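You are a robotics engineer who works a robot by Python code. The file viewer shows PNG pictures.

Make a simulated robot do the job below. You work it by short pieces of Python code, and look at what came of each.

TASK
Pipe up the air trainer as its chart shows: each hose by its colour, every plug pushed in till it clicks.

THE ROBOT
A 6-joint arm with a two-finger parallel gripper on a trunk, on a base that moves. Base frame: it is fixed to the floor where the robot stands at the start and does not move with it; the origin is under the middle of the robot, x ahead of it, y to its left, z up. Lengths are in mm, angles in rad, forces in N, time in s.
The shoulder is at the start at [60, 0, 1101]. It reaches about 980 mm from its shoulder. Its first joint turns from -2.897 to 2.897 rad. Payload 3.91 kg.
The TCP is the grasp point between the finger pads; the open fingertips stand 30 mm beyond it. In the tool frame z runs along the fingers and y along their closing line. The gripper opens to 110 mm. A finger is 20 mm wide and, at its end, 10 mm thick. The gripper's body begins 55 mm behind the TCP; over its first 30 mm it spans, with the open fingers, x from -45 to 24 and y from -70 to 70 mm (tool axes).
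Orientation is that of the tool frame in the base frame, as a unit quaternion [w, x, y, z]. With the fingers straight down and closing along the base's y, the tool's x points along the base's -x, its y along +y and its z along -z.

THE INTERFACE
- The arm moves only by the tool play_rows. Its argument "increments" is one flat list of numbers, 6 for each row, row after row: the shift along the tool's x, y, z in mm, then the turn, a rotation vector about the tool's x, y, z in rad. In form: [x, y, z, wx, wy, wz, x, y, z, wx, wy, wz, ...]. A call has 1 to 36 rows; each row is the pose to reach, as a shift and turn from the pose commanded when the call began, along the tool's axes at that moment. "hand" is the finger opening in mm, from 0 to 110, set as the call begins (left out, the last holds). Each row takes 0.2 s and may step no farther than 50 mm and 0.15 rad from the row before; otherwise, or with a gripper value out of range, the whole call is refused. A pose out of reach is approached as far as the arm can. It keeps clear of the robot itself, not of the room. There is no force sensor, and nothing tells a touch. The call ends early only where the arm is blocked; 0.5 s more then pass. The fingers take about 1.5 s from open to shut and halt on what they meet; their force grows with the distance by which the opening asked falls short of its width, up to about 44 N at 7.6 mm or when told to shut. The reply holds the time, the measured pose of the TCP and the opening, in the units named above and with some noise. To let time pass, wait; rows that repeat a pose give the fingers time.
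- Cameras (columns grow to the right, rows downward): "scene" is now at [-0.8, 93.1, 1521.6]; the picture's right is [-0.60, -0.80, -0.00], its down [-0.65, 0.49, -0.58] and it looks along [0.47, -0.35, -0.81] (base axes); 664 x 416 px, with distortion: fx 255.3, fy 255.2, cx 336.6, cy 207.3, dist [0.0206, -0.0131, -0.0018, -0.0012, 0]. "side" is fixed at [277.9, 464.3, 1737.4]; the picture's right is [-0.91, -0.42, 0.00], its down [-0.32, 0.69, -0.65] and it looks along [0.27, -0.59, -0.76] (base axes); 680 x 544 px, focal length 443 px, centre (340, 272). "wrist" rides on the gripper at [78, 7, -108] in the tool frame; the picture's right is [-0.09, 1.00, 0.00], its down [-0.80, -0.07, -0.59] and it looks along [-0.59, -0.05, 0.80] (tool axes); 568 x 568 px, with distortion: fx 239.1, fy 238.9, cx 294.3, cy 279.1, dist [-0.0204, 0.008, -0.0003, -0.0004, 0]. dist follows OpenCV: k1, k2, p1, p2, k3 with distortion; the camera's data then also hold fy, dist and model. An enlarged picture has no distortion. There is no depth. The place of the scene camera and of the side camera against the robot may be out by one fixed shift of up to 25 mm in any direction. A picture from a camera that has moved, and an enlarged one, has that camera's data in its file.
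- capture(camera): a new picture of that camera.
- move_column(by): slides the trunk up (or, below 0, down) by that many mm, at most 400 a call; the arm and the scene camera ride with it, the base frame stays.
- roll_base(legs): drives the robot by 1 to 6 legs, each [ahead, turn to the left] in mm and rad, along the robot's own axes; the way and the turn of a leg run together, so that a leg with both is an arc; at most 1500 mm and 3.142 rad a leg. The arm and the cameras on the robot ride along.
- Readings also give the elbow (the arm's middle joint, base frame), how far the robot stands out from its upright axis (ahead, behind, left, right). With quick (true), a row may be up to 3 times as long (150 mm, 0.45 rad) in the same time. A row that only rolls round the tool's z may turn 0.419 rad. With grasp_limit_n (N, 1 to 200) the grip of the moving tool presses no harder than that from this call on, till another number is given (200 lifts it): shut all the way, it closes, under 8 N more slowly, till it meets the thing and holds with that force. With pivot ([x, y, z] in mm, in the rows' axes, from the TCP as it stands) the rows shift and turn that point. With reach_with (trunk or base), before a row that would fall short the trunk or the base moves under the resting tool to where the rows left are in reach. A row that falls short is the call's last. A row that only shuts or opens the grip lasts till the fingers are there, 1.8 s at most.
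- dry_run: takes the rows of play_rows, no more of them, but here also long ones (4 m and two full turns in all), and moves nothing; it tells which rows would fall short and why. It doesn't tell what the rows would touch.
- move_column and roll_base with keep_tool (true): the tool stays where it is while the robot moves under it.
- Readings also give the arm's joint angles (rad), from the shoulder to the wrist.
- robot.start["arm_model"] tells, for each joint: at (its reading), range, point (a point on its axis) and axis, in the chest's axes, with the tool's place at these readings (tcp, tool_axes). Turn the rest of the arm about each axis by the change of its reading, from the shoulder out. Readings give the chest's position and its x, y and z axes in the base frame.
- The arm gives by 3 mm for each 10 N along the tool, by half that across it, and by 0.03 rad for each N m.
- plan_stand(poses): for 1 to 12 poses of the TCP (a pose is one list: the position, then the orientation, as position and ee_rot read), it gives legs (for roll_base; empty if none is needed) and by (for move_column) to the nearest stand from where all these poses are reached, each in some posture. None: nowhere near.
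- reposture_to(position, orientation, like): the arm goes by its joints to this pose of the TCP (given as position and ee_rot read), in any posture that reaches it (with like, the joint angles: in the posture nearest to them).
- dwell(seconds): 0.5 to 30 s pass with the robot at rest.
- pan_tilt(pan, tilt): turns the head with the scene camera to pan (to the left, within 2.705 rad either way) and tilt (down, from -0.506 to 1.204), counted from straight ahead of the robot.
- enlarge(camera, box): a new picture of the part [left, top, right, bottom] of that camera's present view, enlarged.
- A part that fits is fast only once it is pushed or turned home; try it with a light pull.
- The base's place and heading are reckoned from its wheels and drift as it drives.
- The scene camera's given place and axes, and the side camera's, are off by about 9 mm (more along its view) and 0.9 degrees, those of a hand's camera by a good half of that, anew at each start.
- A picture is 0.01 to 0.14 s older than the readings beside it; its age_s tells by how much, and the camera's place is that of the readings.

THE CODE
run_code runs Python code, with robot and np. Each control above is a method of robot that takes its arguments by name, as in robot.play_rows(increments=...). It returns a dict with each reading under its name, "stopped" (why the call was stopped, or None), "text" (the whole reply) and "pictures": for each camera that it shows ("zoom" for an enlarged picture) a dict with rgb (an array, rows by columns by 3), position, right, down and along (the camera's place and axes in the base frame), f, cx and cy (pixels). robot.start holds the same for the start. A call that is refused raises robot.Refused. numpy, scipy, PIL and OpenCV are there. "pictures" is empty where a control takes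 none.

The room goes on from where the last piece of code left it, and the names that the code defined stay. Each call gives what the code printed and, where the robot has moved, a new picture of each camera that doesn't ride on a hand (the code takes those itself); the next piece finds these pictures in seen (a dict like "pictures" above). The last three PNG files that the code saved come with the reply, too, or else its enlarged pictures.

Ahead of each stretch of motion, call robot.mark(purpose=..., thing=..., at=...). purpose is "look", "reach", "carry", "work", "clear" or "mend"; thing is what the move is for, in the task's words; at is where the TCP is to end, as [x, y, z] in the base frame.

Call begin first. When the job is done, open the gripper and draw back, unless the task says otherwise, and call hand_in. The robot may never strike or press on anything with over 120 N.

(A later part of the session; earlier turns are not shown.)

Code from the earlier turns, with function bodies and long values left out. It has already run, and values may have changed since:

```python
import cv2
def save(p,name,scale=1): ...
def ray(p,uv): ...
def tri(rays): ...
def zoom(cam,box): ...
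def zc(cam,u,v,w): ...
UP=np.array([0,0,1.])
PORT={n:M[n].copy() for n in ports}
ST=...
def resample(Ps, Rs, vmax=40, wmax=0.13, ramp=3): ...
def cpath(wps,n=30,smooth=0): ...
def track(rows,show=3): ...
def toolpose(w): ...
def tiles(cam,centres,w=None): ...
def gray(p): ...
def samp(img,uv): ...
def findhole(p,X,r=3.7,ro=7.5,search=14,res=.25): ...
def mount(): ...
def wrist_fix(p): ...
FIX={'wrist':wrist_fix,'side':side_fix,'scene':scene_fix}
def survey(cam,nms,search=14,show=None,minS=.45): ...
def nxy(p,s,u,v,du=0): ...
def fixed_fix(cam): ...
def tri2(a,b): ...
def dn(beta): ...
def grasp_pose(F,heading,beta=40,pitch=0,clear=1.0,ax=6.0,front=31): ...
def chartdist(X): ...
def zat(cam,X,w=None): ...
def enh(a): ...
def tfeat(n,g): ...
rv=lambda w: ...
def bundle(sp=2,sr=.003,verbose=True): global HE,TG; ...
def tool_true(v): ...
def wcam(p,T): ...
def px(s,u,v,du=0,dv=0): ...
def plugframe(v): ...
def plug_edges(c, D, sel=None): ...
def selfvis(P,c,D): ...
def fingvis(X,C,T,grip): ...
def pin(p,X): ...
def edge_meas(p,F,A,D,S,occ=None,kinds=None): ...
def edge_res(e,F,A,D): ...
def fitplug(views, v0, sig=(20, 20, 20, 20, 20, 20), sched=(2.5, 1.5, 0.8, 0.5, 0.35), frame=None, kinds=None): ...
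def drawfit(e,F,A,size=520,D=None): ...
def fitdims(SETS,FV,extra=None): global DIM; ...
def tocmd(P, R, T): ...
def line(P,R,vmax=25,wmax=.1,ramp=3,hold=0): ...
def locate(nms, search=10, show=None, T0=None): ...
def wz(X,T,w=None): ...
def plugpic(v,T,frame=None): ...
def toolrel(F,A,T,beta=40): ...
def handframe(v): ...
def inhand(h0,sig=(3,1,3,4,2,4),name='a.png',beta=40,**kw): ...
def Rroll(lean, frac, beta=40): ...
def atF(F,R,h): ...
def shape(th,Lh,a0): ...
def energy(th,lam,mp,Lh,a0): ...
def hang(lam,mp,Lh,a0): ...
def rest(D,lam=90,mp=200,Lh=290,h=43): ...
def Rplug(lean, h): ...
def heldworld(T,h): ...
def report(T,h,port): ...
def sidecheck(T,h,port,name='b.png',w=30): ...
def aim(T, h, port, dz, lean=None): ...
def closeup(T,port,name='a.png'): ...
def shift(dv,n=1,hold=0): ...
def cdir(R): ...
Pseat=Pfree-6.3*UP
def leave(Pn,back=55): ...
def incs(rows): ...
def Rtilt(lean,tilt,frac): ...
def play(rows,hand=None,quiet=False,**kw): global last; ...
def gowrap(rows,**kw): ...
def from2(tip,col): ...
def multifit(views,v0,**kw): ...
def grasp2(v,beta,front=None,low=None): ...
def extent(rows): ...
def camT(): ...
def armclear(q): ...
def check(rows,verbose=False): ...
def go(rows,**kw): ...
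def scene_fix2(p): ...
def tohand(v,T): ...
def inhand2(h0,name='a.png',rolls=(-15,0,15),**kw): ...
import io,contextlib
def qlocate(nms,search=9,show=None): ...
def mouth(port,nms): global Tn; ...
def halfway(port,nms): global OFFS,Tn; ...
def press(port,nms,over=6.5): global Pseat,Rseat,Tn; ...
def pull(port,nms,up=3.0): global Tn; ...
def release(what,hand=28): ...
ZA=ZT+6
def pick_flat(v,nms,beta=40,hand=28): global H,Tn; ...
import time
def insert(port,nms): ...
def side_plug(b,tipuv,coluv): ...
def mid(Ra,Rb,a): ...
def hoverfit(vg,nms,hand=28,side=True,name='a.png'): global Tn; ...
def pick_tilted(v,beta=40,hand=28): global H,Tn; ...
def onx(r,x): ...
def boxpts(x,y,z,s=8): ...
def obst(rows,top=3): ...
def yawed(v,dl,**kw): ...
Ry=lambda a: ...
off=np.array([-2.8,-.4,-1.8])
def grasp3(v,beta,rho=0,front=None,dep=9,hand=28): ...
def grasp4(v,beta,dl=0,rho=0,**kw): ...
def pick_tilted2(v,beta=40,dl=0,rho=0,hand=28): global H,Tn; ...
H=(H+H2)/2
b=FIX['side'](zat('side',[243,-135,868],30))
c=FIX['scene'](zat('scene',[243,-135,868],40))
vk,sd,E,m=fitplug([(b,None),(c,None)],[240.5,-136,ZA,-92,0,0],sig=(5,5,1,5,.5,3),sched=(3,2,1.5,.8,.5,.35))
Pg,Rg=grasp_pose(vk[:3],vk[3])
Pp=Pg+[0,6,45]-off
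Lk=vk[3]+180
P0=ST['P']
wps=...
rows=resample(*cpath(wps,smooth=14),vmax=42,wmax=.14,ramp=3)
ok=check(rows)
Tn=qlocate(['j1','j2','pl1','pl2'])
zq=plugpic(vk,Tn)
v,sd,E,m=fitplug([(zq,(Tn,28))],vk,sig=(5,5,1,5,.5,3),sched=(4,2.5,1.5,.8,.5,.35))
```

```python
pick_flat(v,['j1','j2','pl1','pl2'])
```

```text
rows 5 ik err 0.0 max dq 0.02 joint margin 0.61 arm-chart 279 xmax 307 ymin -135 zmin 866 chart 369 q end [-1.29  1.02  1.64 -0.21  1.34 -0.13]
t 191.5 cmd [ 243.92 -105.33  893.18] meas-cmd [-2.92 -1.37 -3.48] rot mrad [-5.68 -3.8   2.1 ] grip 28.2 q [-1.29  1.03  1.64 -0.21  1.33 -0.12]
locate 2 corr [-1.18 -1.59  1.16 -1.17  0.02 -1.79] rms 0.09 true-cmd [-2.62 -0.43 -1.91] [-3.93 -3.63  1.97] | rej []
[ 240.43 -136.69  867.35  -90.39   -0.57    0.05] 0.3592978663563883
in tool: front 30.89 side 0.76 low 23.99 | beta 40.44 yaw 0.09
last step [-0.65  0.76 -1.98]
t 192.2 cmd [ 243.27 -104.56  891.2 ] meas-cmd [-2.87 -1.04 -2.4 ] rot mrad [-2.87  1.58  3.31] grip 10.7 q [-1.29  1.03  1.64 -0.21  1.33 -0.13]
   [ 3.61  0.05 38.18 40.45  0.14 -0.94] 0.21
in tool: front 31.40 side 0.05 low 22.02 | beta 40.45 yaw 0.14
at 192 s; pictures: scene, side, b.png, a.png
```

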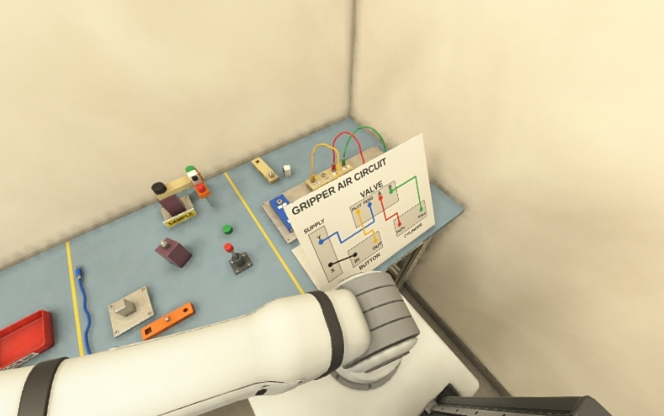

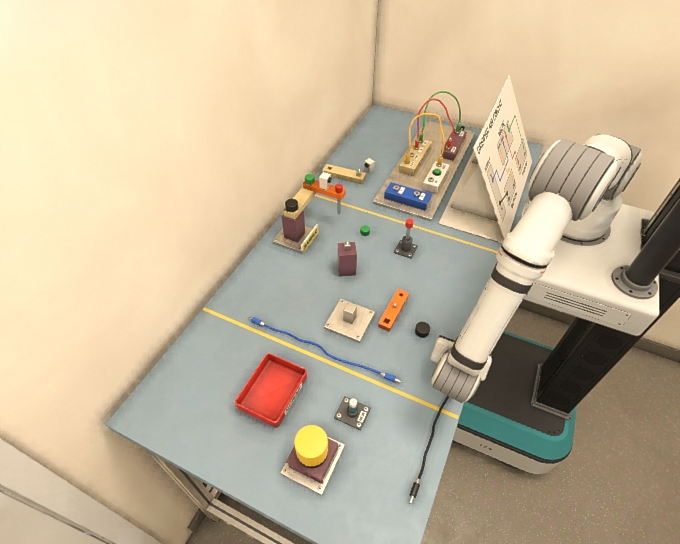

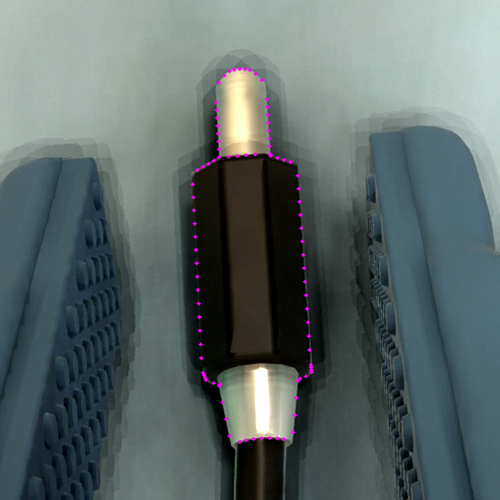

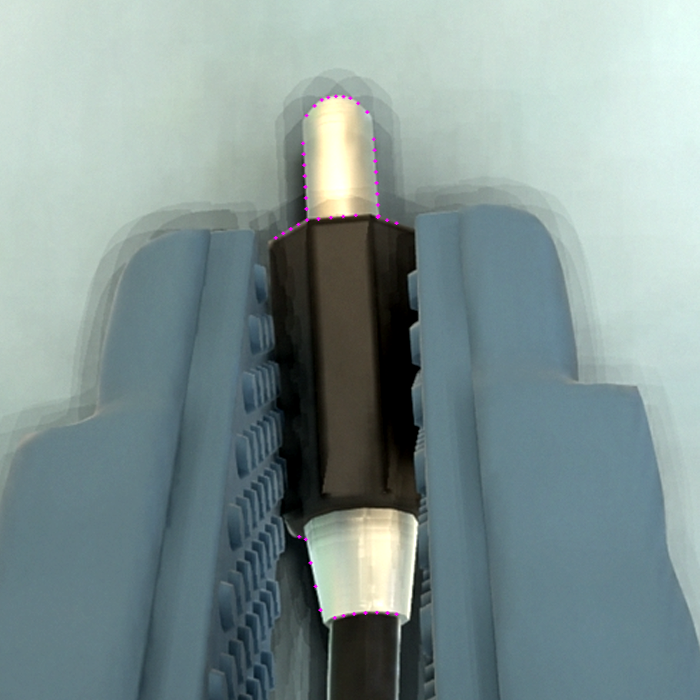

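```python
wps=[(ST['P']+[3,8,60],ST['R']),atF((262,-110,1080),Rtilt(90,42,.04),H),atF((300,-135,1270),Rtilt(88,32,.28),H),atF((440,-380,1290),Rtilt(86,36,.68),H),atF((558,-595,1200),Rtilt(82,40,.96),H),atF((575,-636,1150),Rplug(79,H),H),atF((577,-638,1085),Rplug(78,H),H)]
rows=resample(*cpath(wps,smooth=16),vmax=38,wmax=.13,ramp=4);print(obst(rows))
robot.mark(purpose='carry',thing='black hose',at=[float(x) for x in rows[-1][0]])
r=go(rows);time.sleep(1)
zs=FIX['side'](zoom('side',[320,50,510,230]));save(zs,'b.png',1.4)
Wv=wrist_fix(robot.capture(camera='wrist')['pictures']['wrist']);save(Wv,'a.png',1.3)
```

```text
{'bcap': 64, 'sample': 145, 'newcell': 145}
rows 35 ik err 0.0 max dq 0.10 joint margin 0.21 arm-chart 254 xmax 660 ymin -648 zmin 873 chart 161 q end [-0.    0.49  1.83 -0.77  1.15  2.24]
t 199.5 cmd [ 581.61 -616.46 1116.4 ] meas-cmd [-3.61 -0.14 -1.9 ] rot mrad [ 3.2  -1.79 -0.76] grip 10.6 q [ 0.    0.48  1.84 -0.77  1.13  2.24]
at 201 s; pictures: scene, side, b.png, a.png
```

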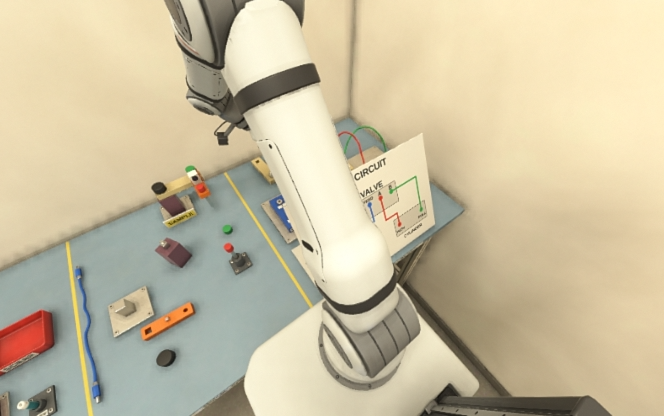

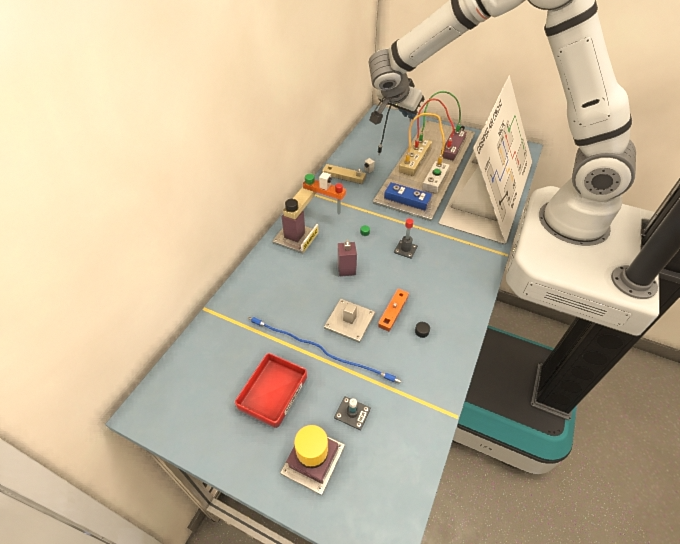

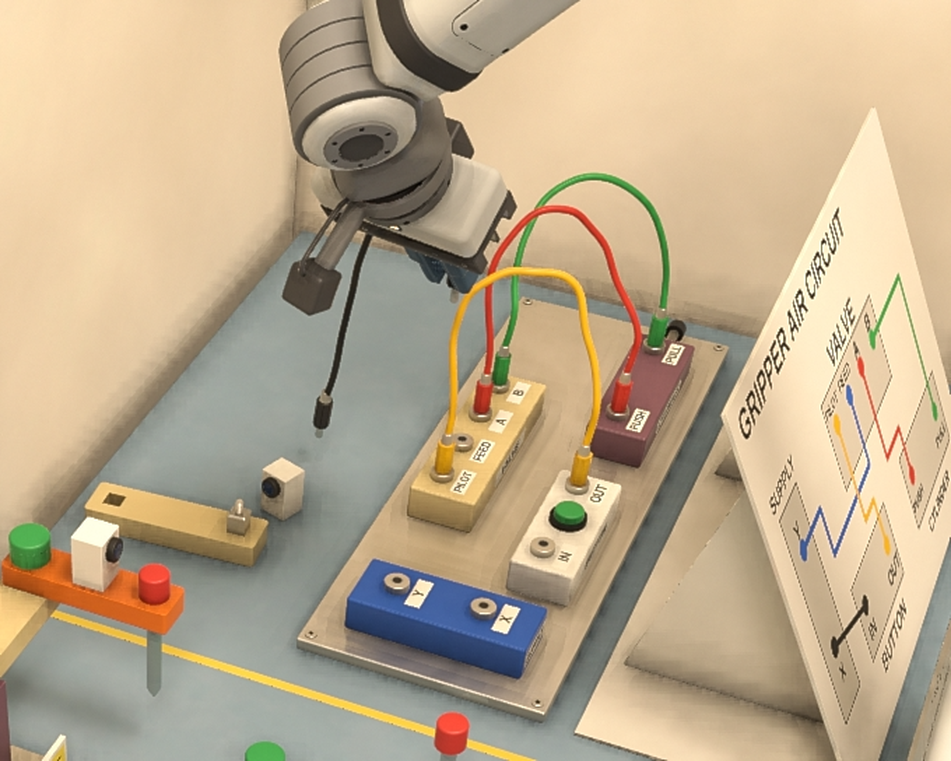

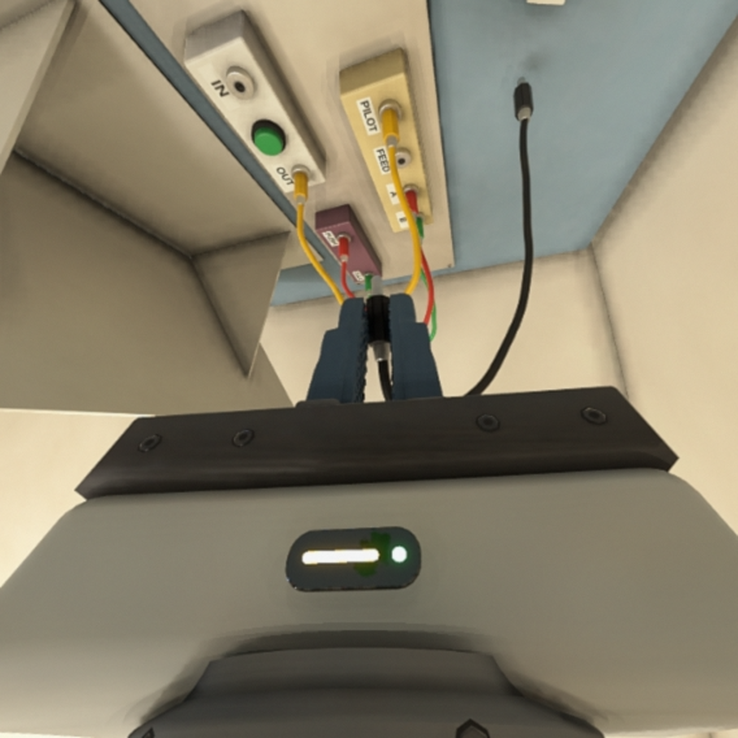

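```python
print(tri([ray(Wv,px(1.3,522,82)),ray(zs,px(1.4,319,434))]))
Rb=Rplug(91,H)
wps=[atF((572,-637,1040),Rplug(80,H),H),atF((520,-634,990),Rplug(88,H),H),atF((486,-635,960),Rb,H),atF(PORT['IN']+[0,0,12.8+14]-off,Rb,H)]
rows=resample(*cpath(wps,smooth=20),vmax=20,wmax=.08,ramp=3);print(obst(rows),obst([(rows[-1][0]+off-[0,0,27],Rb)]))
robot.mark(purpose='carry',thing='black plug to button IN',at=[float(x) for x in rows[-1][0]])
r=go(rows);time.sleep(.5)
NM=['IN','X','FEED','ts3'];Tn=qlocate(NM,show='c.png')
H2,_=inhand2(H,rolls=(0,),sig=(1.5,1,1.5,1.5,1,3));report(Tn,H,'IN');report(Tn,H2,'IN')
zs=FIX['side'](zoom('side',[330,60,510,220]));save(zs,'b.png',1.4)
Wv=robot.capture(camera='wrist')['pictures']['wrist'];save(Wv,'c.png',1.3)
```

```text
(array([ 678.76, -694.65,  903.96]), [1.728055115607286, 1.7280551156071642])
{'button': 44, 'supply': 59, 'probe': 87} {'button': 24, 'supply': 40, 'probe': 78}
rows 12 ik err 0.0 max dq 0.07 joint margin 0.26 arm-chart 105 xmax 659 ymin -648 zmin 936 chart 70 q end [-0.02  0.61  2.27 -1.26  0.75  2.75]
t 204.2 cmd [ 485.34 -612.6   964.94] meas-cmd [-3.64 -0.3  -2.54] rot mrad [ 2.62 -2.05 -4.04] grip 10.6 q [-0.02  0.61  2.28 -1.27  0.74  2.76]
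locate 4 corr [ 0.57 -0.95 -0.44 -2.01 -2.04  0.84] rms 0.26 true-cmd [-3.1  -0.17 -2.12] [ 0.24 -1.55 -3.03] | rej []
   [ 3.64 -0.07 38.06 41.07 -0.38 -0.29] 0.21
in tool: front 31.08 side -0.07 low 22.26 | beta 41.07 yaw -0.38
tip - IN [-0.3   0.24 13.66] axis [  0.09   0.01 -57.3 ]
tip - IN [-0.53  0.47 13.74] axis [ -0.45   0.62 -57.29]
at 204 s; pictures: scene, side, a.png, b.png, c.png
```

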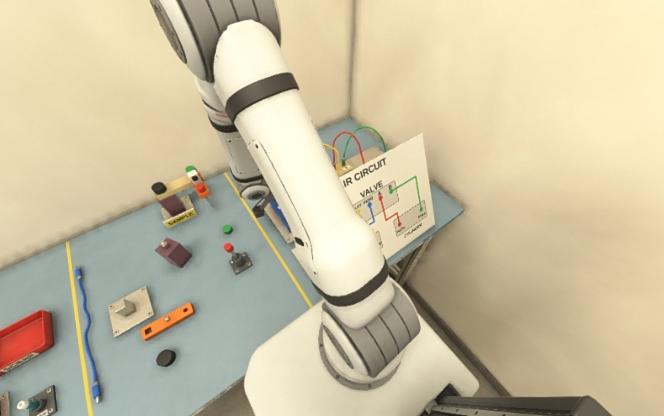

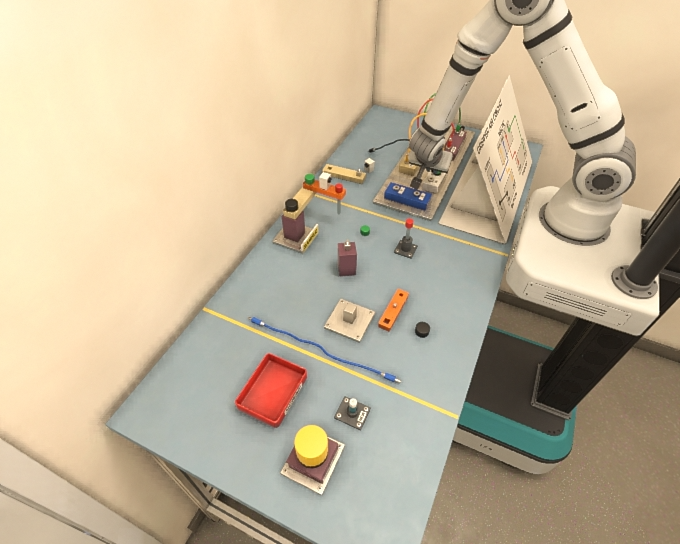

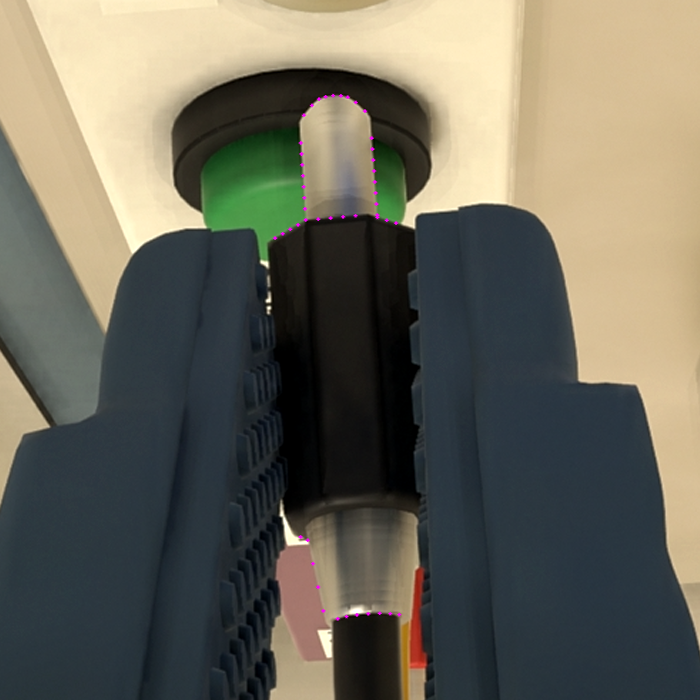

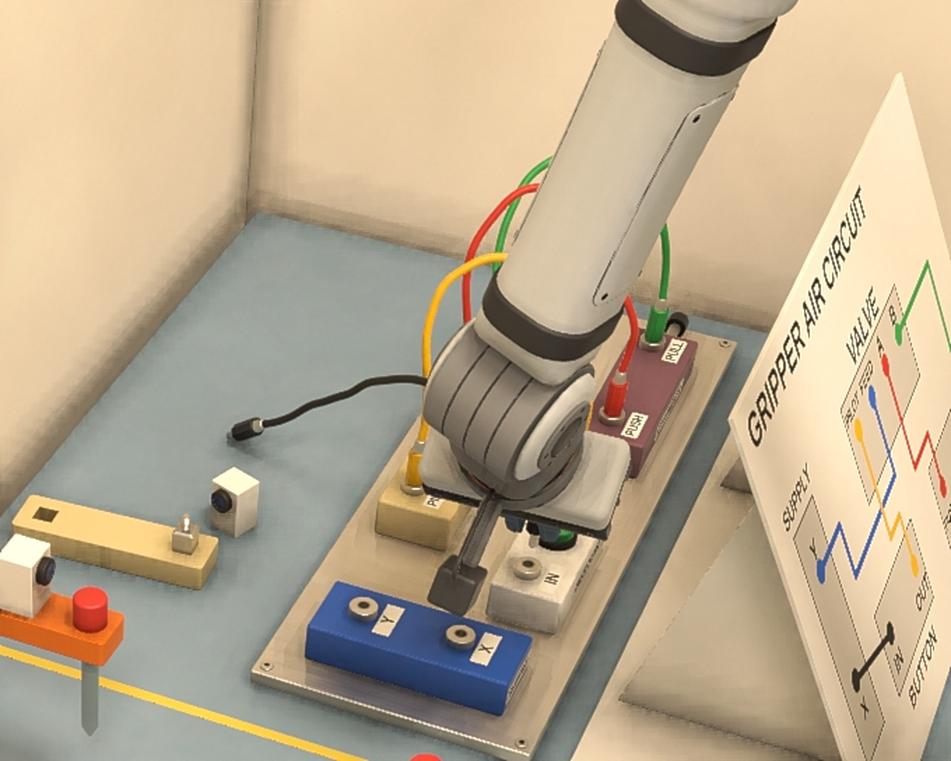

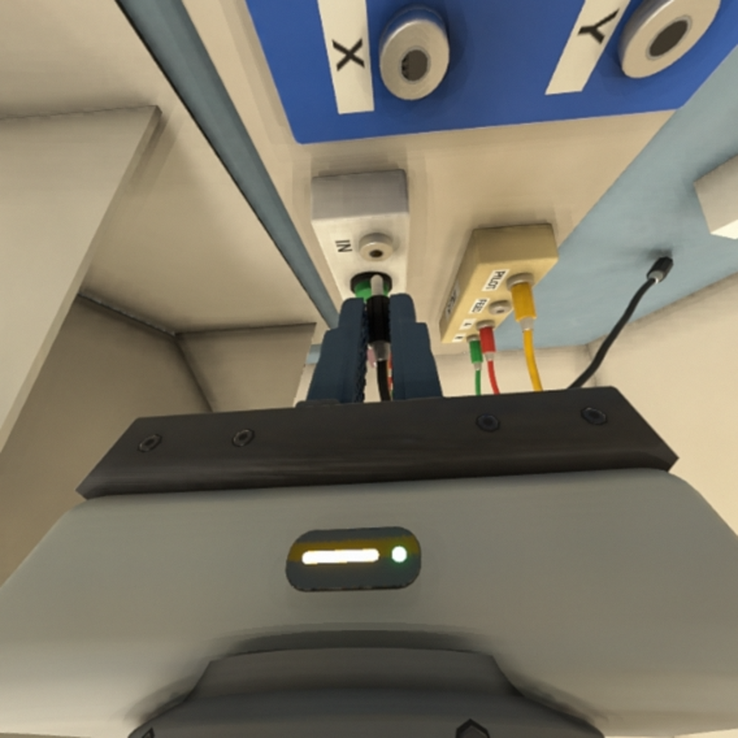

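```python
H=(H+H2)/2;H[:3]+=.5*dn(H[3])[1];NM=['IN','X','Y','FEED']
WHAT='black plug into button IN';insert('IN',NM)
```

```text
locate 4 corr [-0.25  0.13 -0.7   1.29 -1.55 -0.33] rms 0.35 true-cmd [-3.43 -0.48 -1.91] [ 2.23 -5.83 -3.32] | rej []
tip - IN [-0.15 -0.23  4.17] axis [  0.24   0.11 -57.3 ]
locate 2 corr [ 1.2   0.66 -0.46 -0.01  0.02 -0.05] rms 0.01 true-cmd [-3.14  0.27 -0.76] [-2.98 -1.12 -6.01] | rej ['FEED']
tip - IN [ 0.03  0.52 -5.23] axis [ -0.27  -0.3  -57.3 ]
locate 2 corr [ 0.44 -0.22 -0.75 -0.2   0.72  0.3 ] rms 0.02 true-cmd [-3.4   2.07  4.17] [-12.03  -6.02  -4.35] | rej ['FEED']
tip - IN [  0.04  -0.12 -12.8 ] axis [  0.01  -0.82 -57.29]
press force about 26 N
locate 2 corr [ 0.98 -0.44  0.61  0.09 -1.05 -1.19] rms 0.02 true-cmd [-3.38 -1.18 -4.75] [ 0.75 -0.22 -6.98] | rej ['FEED']
tip - IN [ -0.29   0.19 -12.51] axis [ -0.32  -0.08 -57.3 ]
pull force about 12 N
HOLDS
at 210 s; pictures: scene, side, a.png, b.png, c.png
```

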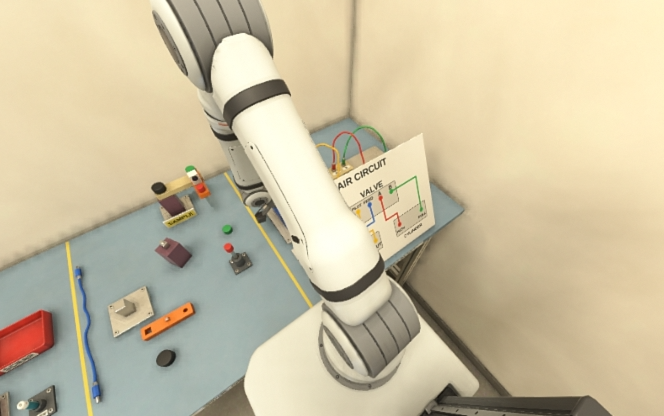

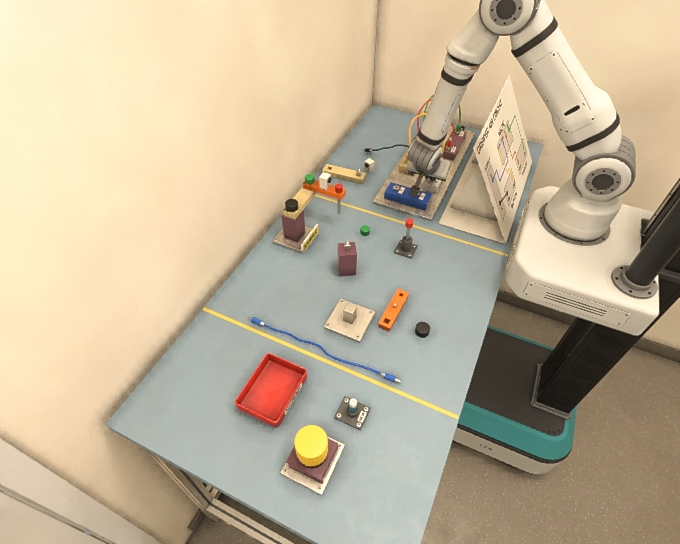

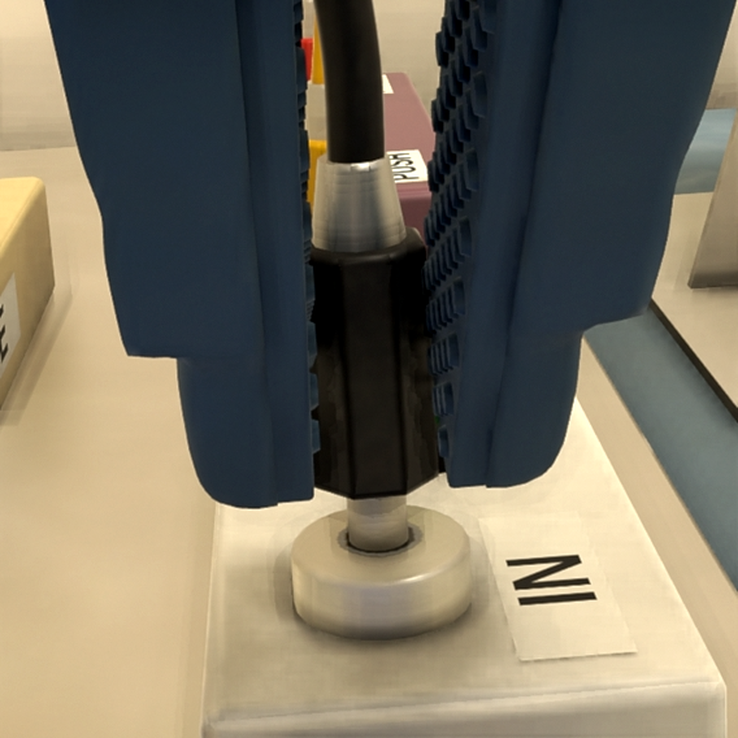

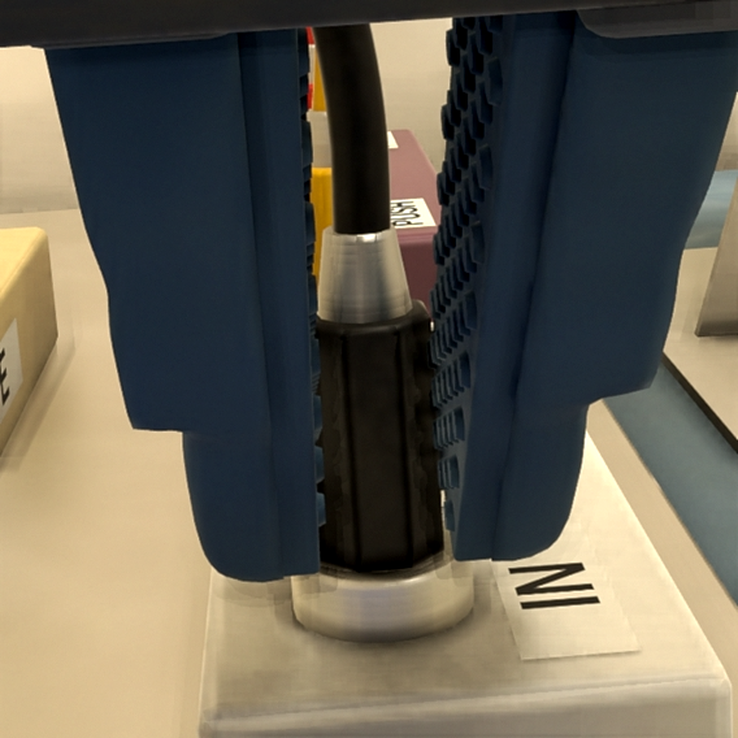

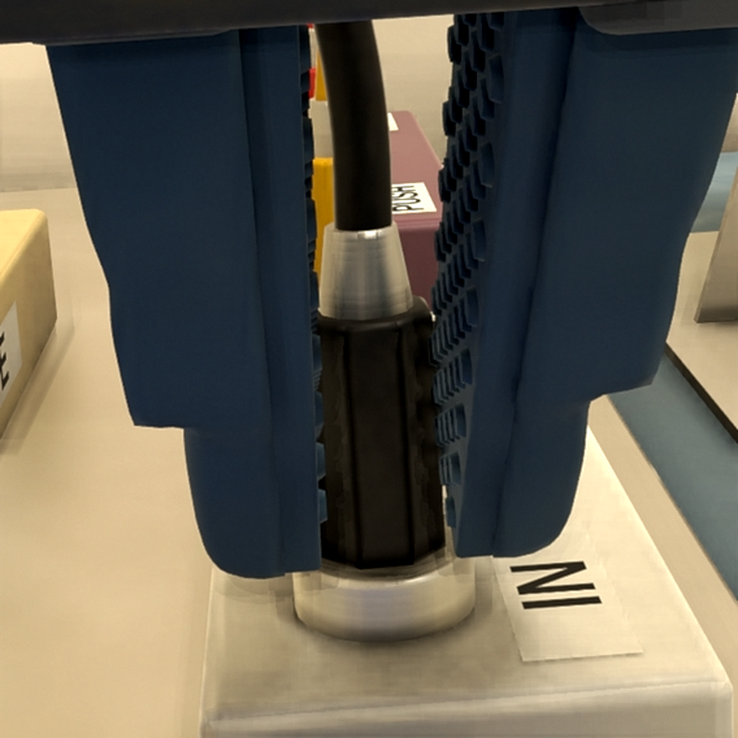

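```python
zA=closeup(Tn,'IN','a.png')
cd=cdir(ST['R'])[0];play([(Pseat+4.6*cd,Rseat)]*2,quiet=True)
Tn=qlocate(['X','Y']);report(Tn,H,'IN');print('pull %.0f N'%(-(Tn[0]-ST['P']-OFFS)[2]/cdir(ST['R'])[1]));zB=closeup(Tn,'IN','a.png')
cr=lambda z:cv2.resize(np.ascontiguousarray(enh(z['rgb'])[::-1,::-1][380:510,210:380]),None,fx=4,fy=4,interpolation=cv2.INTER_CUBIC)
save(np.hstack([cr(zA),cr(zB)]),'a.png')
```

```text
locate 2 corr [ 1.55 -0.96 -0.46 -0.23  0.96  0.34] rms 0.03 true-cmd [-3.08 -1.86 -4.  ] [ 1.1   1.75 -7.52] | rej []
tip - IN [ -0.09   0.03 -10.17] axis [ -0.44  -0.06 -57.3 ]
pull 9 N
at 210 s; pictures: scene, side, a.png
```

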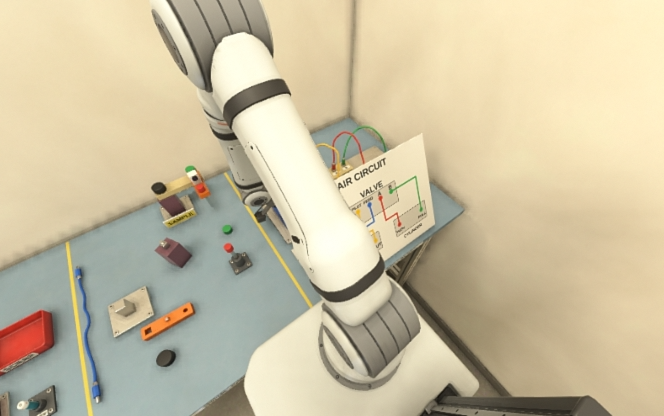

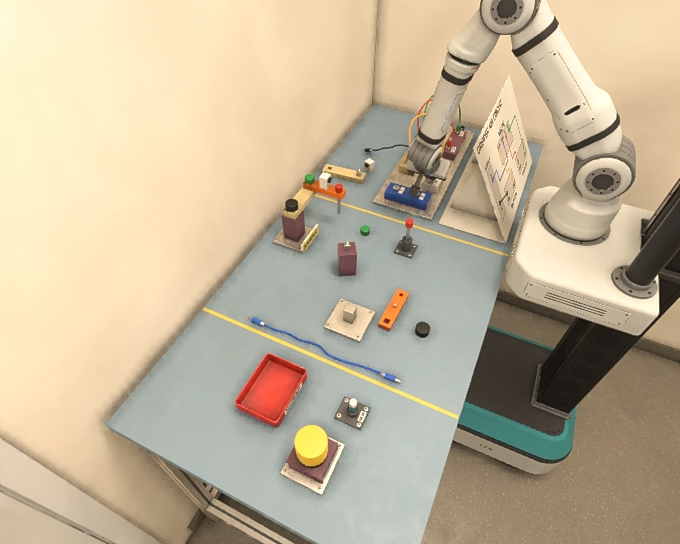

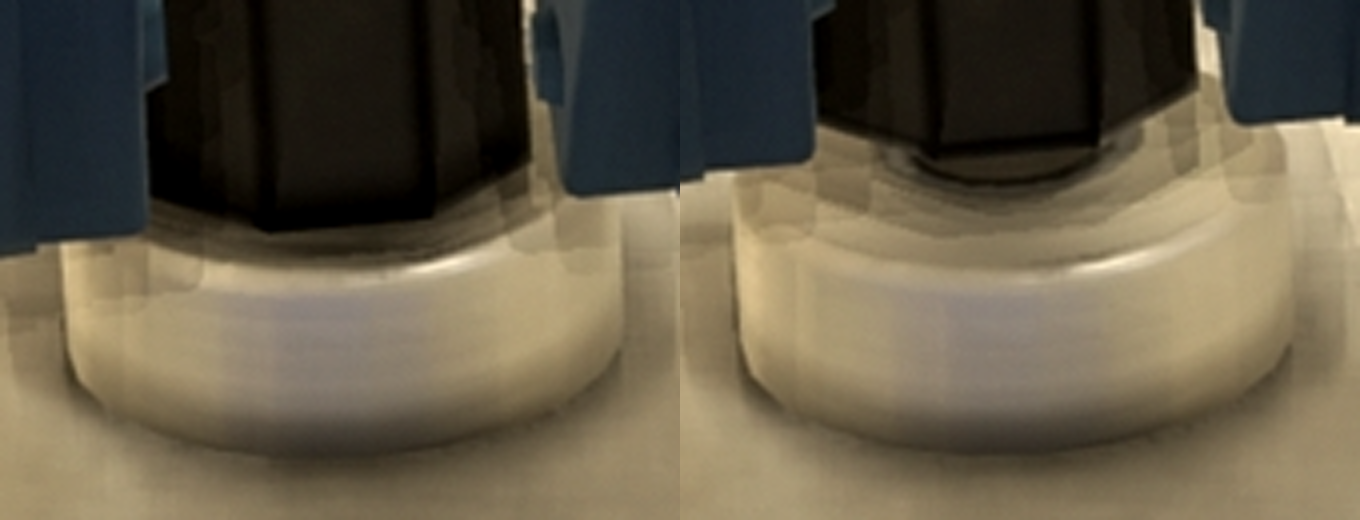

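```python
robot.mark(purpose='mend',thing='black plug in button IN',at=[float(x) for x in Pseat+[0,0,17]])
play([(Pseat+dz*UP,Rseat) for dz in(8,12,16,17.5)],quiet=True)
Tn=qlocate(['IN','X','Y']);H2,_=inhand2(H,rolls=(0,),sig=(1.5,1,1.5,1.5,1,3));report(Tn,H,'IN')
robot.mark(purpose='work',thing='black plug into button IN',at=[float(x) for x in Pseat])
e=halfway('IN',['X','Y'])
Pseat=ST['P']-6.2*UP;Rseat=ST['R'];cd,cz=cdir(Rseat);prof=[];crops=[]
def probe(tag):
    global Tn
    with contextlib.redirect_stdout(io.StringIO()): Tn=locate(['X','Y'],search=9);t=report(Tn,H,'IN')-PORT['IN']
    f=(Tn[0]-ST['P']-OFFS)[2]/cz;print(tag,'depth %.2f force %.0f'%(t[2],f),t[:2]);crops.append(cr(closeup(Tn,'IN','c.png')));return t,f
if e[2]<-3.4:
  for dz,c in((3.5,0),(1.2,0),(0,1),(0,3),(0,5.5),(0,8),(0,10.5)):
    play([(Pseat+dz*UP-c*cd,Rseat)],quiet=True);probe('over %.1f'%(c-dz))
  save(np.vstack([np.hstack(crops[-6:-3]),np.hstack(crops[-3:])]),'b.png',.75)
```

```text
locate 3 corr [ 0.81  0.06  0.47 -1.25 -3.3   1.54] rms 0.16 true-cmd [-2.21 -0.49 -1.92] [-2.13 -6.27 -1.64] | rej []
   [ 3.92 -0.02 37.51 41.61 -0.25 -0.87] 0.32
in tool: front 30.65 side -0.02 low 21.98 | beta 41.61 yaw -0.25
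tip - IN [ 1.28 -0.19  4.89] axis [  0.02  -0.25 -57.3 ]
locate 2 corr [ 1.43  0.15 -0.37 -0.06  0.32  0.15] rms 0.01 true-cmd [-2.22 -0.57  0.71] [-1.22 -2.89 -3.71] | rej []
tip - IN [-0.21 -0.04 -3.89] axis [ -0.19   0.05 -57.3 ]
over -3.5 depth -6.54 force 11 [-0.16 -0.09]
over -1.2 depth -7.85 force 15 [-0.17 -0.07]
over 1.0 depth -9.84 force 16 [-0.2  -0.04]
over 3.0 depth -12.12 force 15 [-0.19 -0.02]
over 5.5 depth -12.82 force 23 [-0.24  0.03]
over 8.0 depth -12.67 force 33 [-0.18 -0.1 ]
over 10.5 depth -12.87 force 43 [-0.06 -0.22]
at 216 s; pictures: scene, side, a.png, c.png, b.png
```

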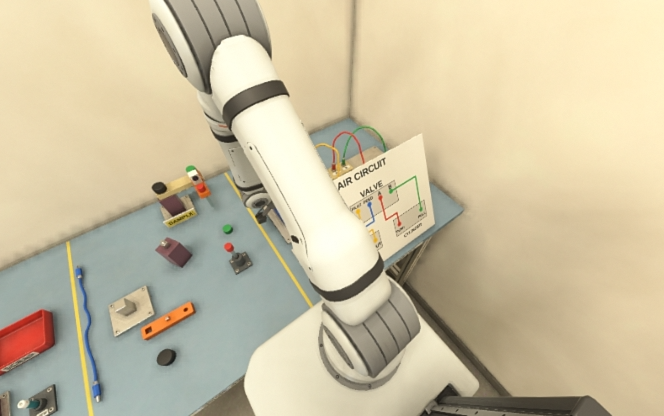

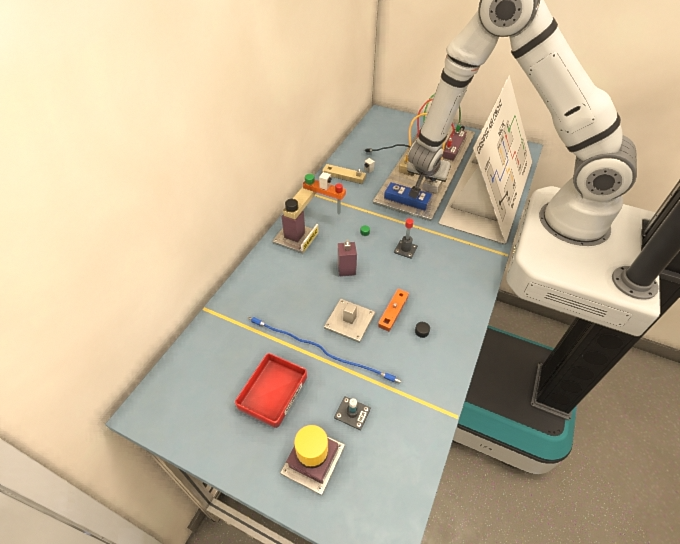

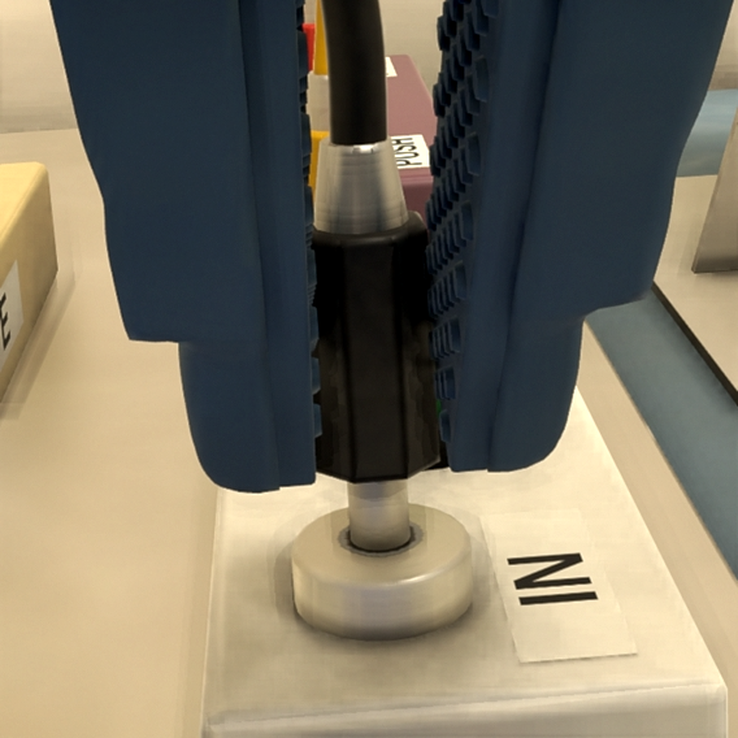

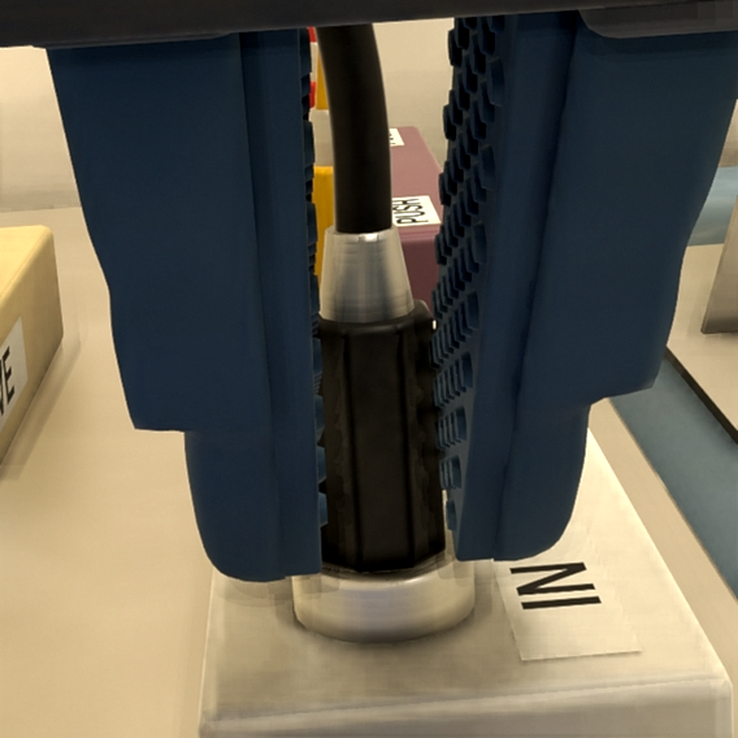

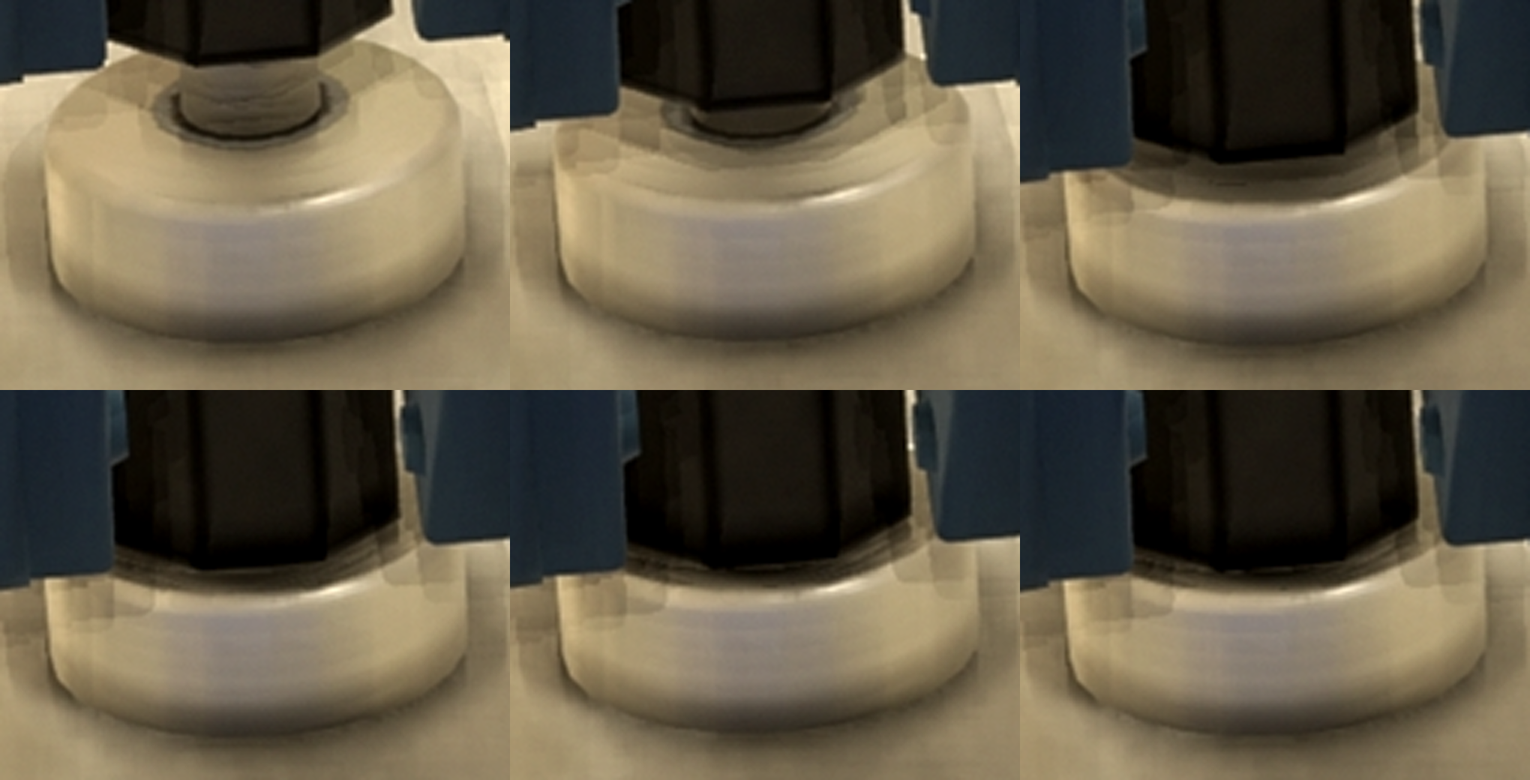

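```python
def gap(z):
    # distance (mm) from the barrel's front edge to the ring's foot, down the middle of the close-up
    g=cv2.GaussianBlur(np.asarray(z['rgb']).astype(np.float32).mean(2)[::-1,::-1].copy(),(0,0),.8)
    pr=g[:,286:302].mean(1);d=np.gradient(pr)
    def pk(a,b,s):
        i=a+np.argmax(s*d[a:b]);y0,y1,y2=s*d[i-1:i+2];return i+.5*(y0-y2)/(y0-2*y1+y2)
    e=pk(415,446,1);f=478+np.argmin(pr[478:500]);y0,y1,y2=pr[f-1:f+2];f=f+.5*(y0-y2)/(y0-2*y1+y2)
    return e,f,(f-e)/7.4
print('12N pull earlier',gap(zA));print('43 N',gap(closeup(Tn,'IN','c.png')));crops=[]
for seq in([-6,-2.5,0],[2.0],[3.0],[3.8],[4.6]):
    play([(Pseat+c*cd,Rseat) for c in seq],quiet=True);t,f=probe('up %.1f'%seq[-1]);g=gap(closeup(Tn,'IN','c.png'));print('   gap',np.round(g,2))
    if seq[-1]==0: g0=g[2]
    if g[2]-g0>.45 or t[2]>-12.1: break
while len(crops)<6: crops.append(crops[0]*0)
save(np.vstack([np.hstack(crops[:3]),np.hstack(crops[3:6])]),'b.png',.75)
```

```text
12N pull earlier (np.float64(436.32663747668266), np.float64(493.01489097904414), np.float64(7.660574797616415))
43 N (np.float64(442.142991065979), np.float64(493.29843202233315), np.float64(6.912897426534343))
up 0.0 depth -12.77 force -0 [-0.19 -0.03]
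   gap [437.59 493.53   7.56]
up 2.0 depth -12.56 force -7 [-0.21  0.01]
   gap [435.23 492.86   7.79]
up 3.0 depth -11.91 force -9 [-0.25  0.02]
   gap [446.22 491.66   6.14]
at 218 s; pictures: scene, side, c.png, b.png
```

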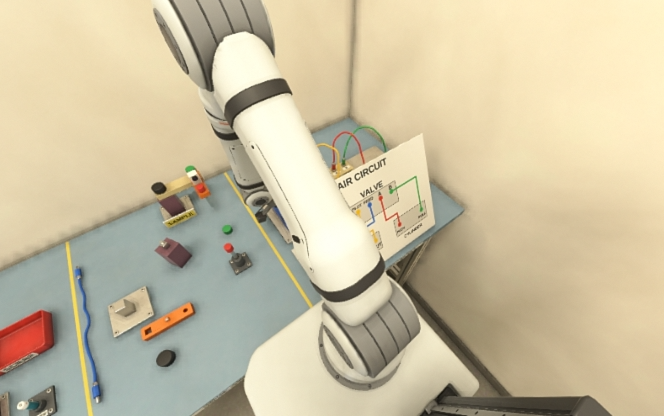

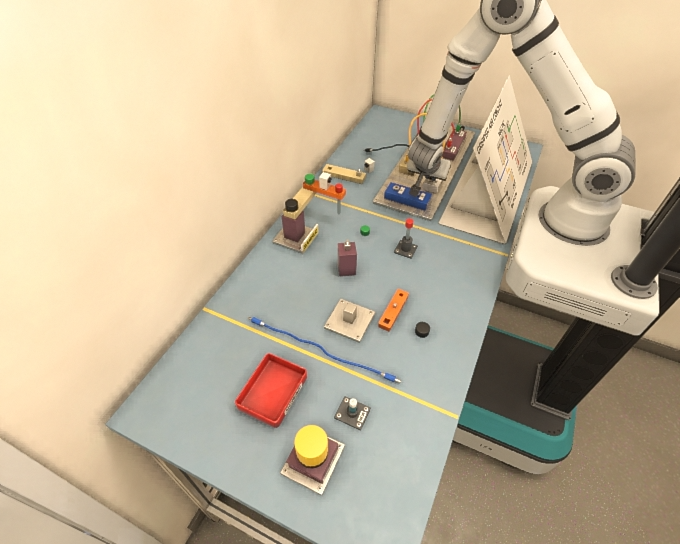

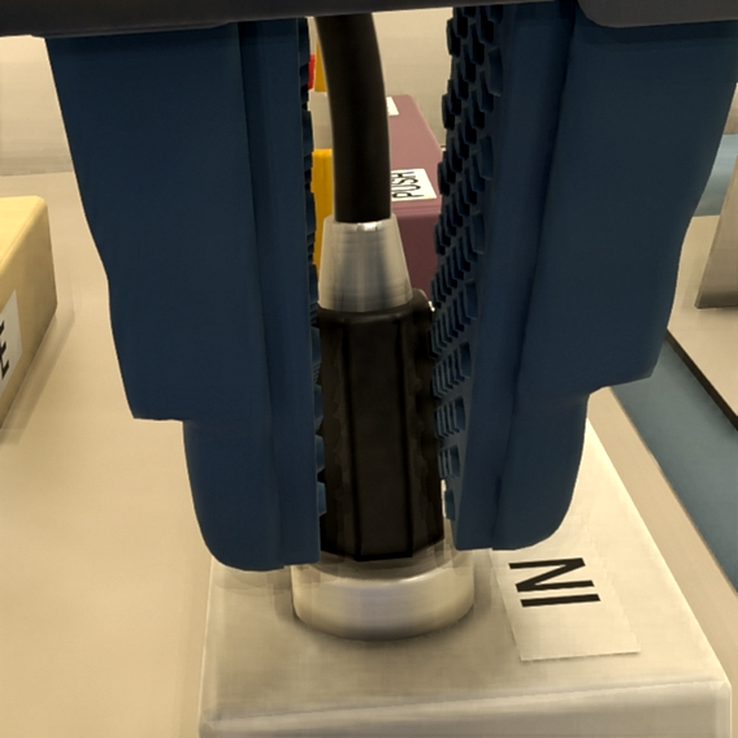

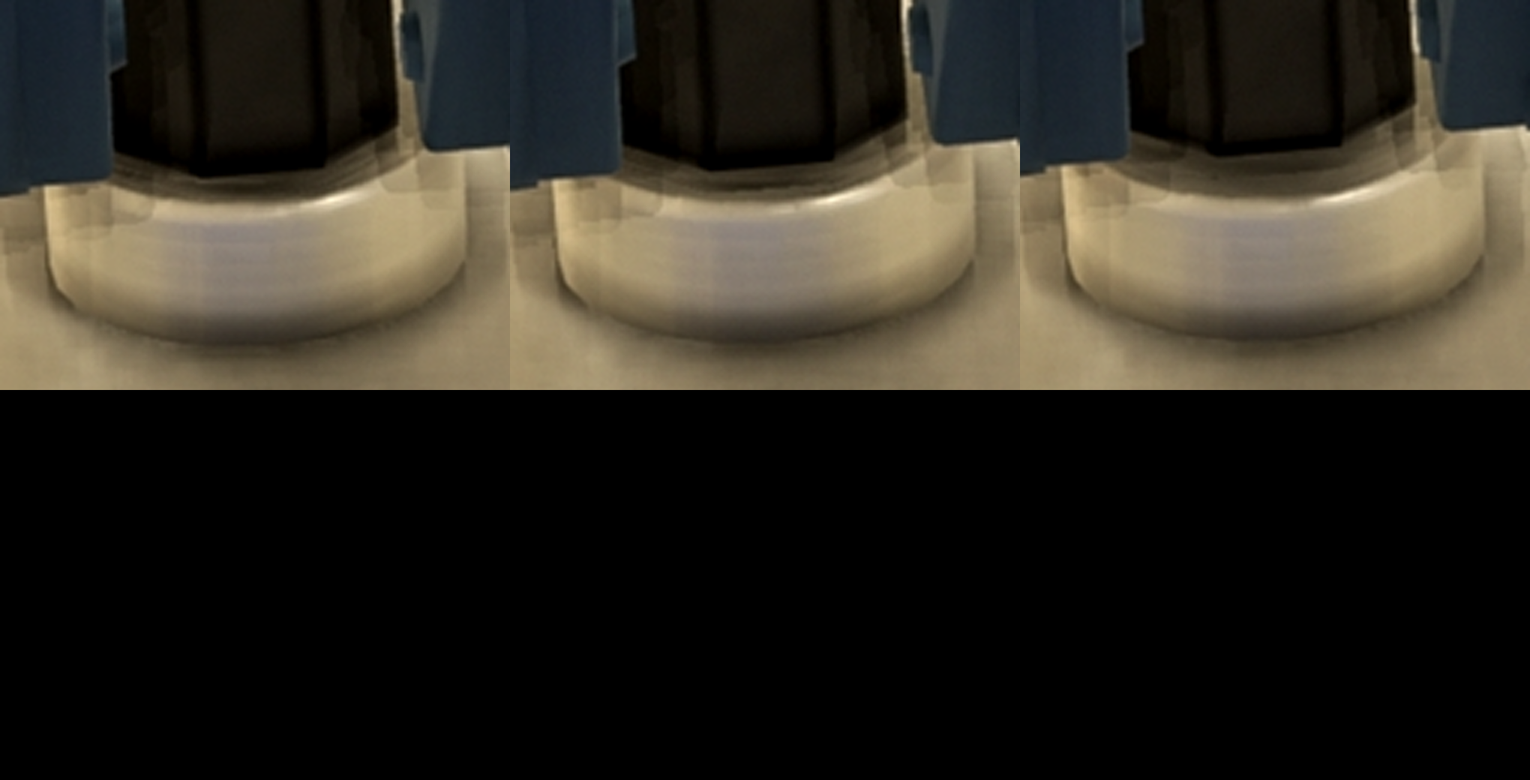

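```python
robot.mark(purpose='mend',thing='black plug in button IN',at=[float(x) for x in Pseat+[0,0,33]])
play([(Pseat+dz*UP,Rseat) for dz in(6,11,17,24,30,33)],quiet=True)
Tn=qlocate(['IN','X','Y','FEED']);H2,_=inhand2(H,rolls=(0,),sig=(1.5,1,1.5,1.5,1,3));report(Tn,H,'IN')
save(zc('side',385,150,90),'b.png',1.2)
```

```text
locate 4 corr [ 0.64  0.49  0.2   0.57 -1.5   0.81] rms 0.33 true-cmd [-3.29 -0.49 -1.6 ] [ 3.93 -4.   -2.64] | rej []
   [ 3.84  0.02 37.73 42.38 -0.04 -0.47] 0.14
in tool: front 30.46 side 0.02 low 22.60 | beta 42.38 yaw -0.04
tip - IN [-1.2   0.26 20.48] axis [ -0.13   0.35 -57.3 ]
at 219 s; pictures: scene, side, a.png, b.png
```

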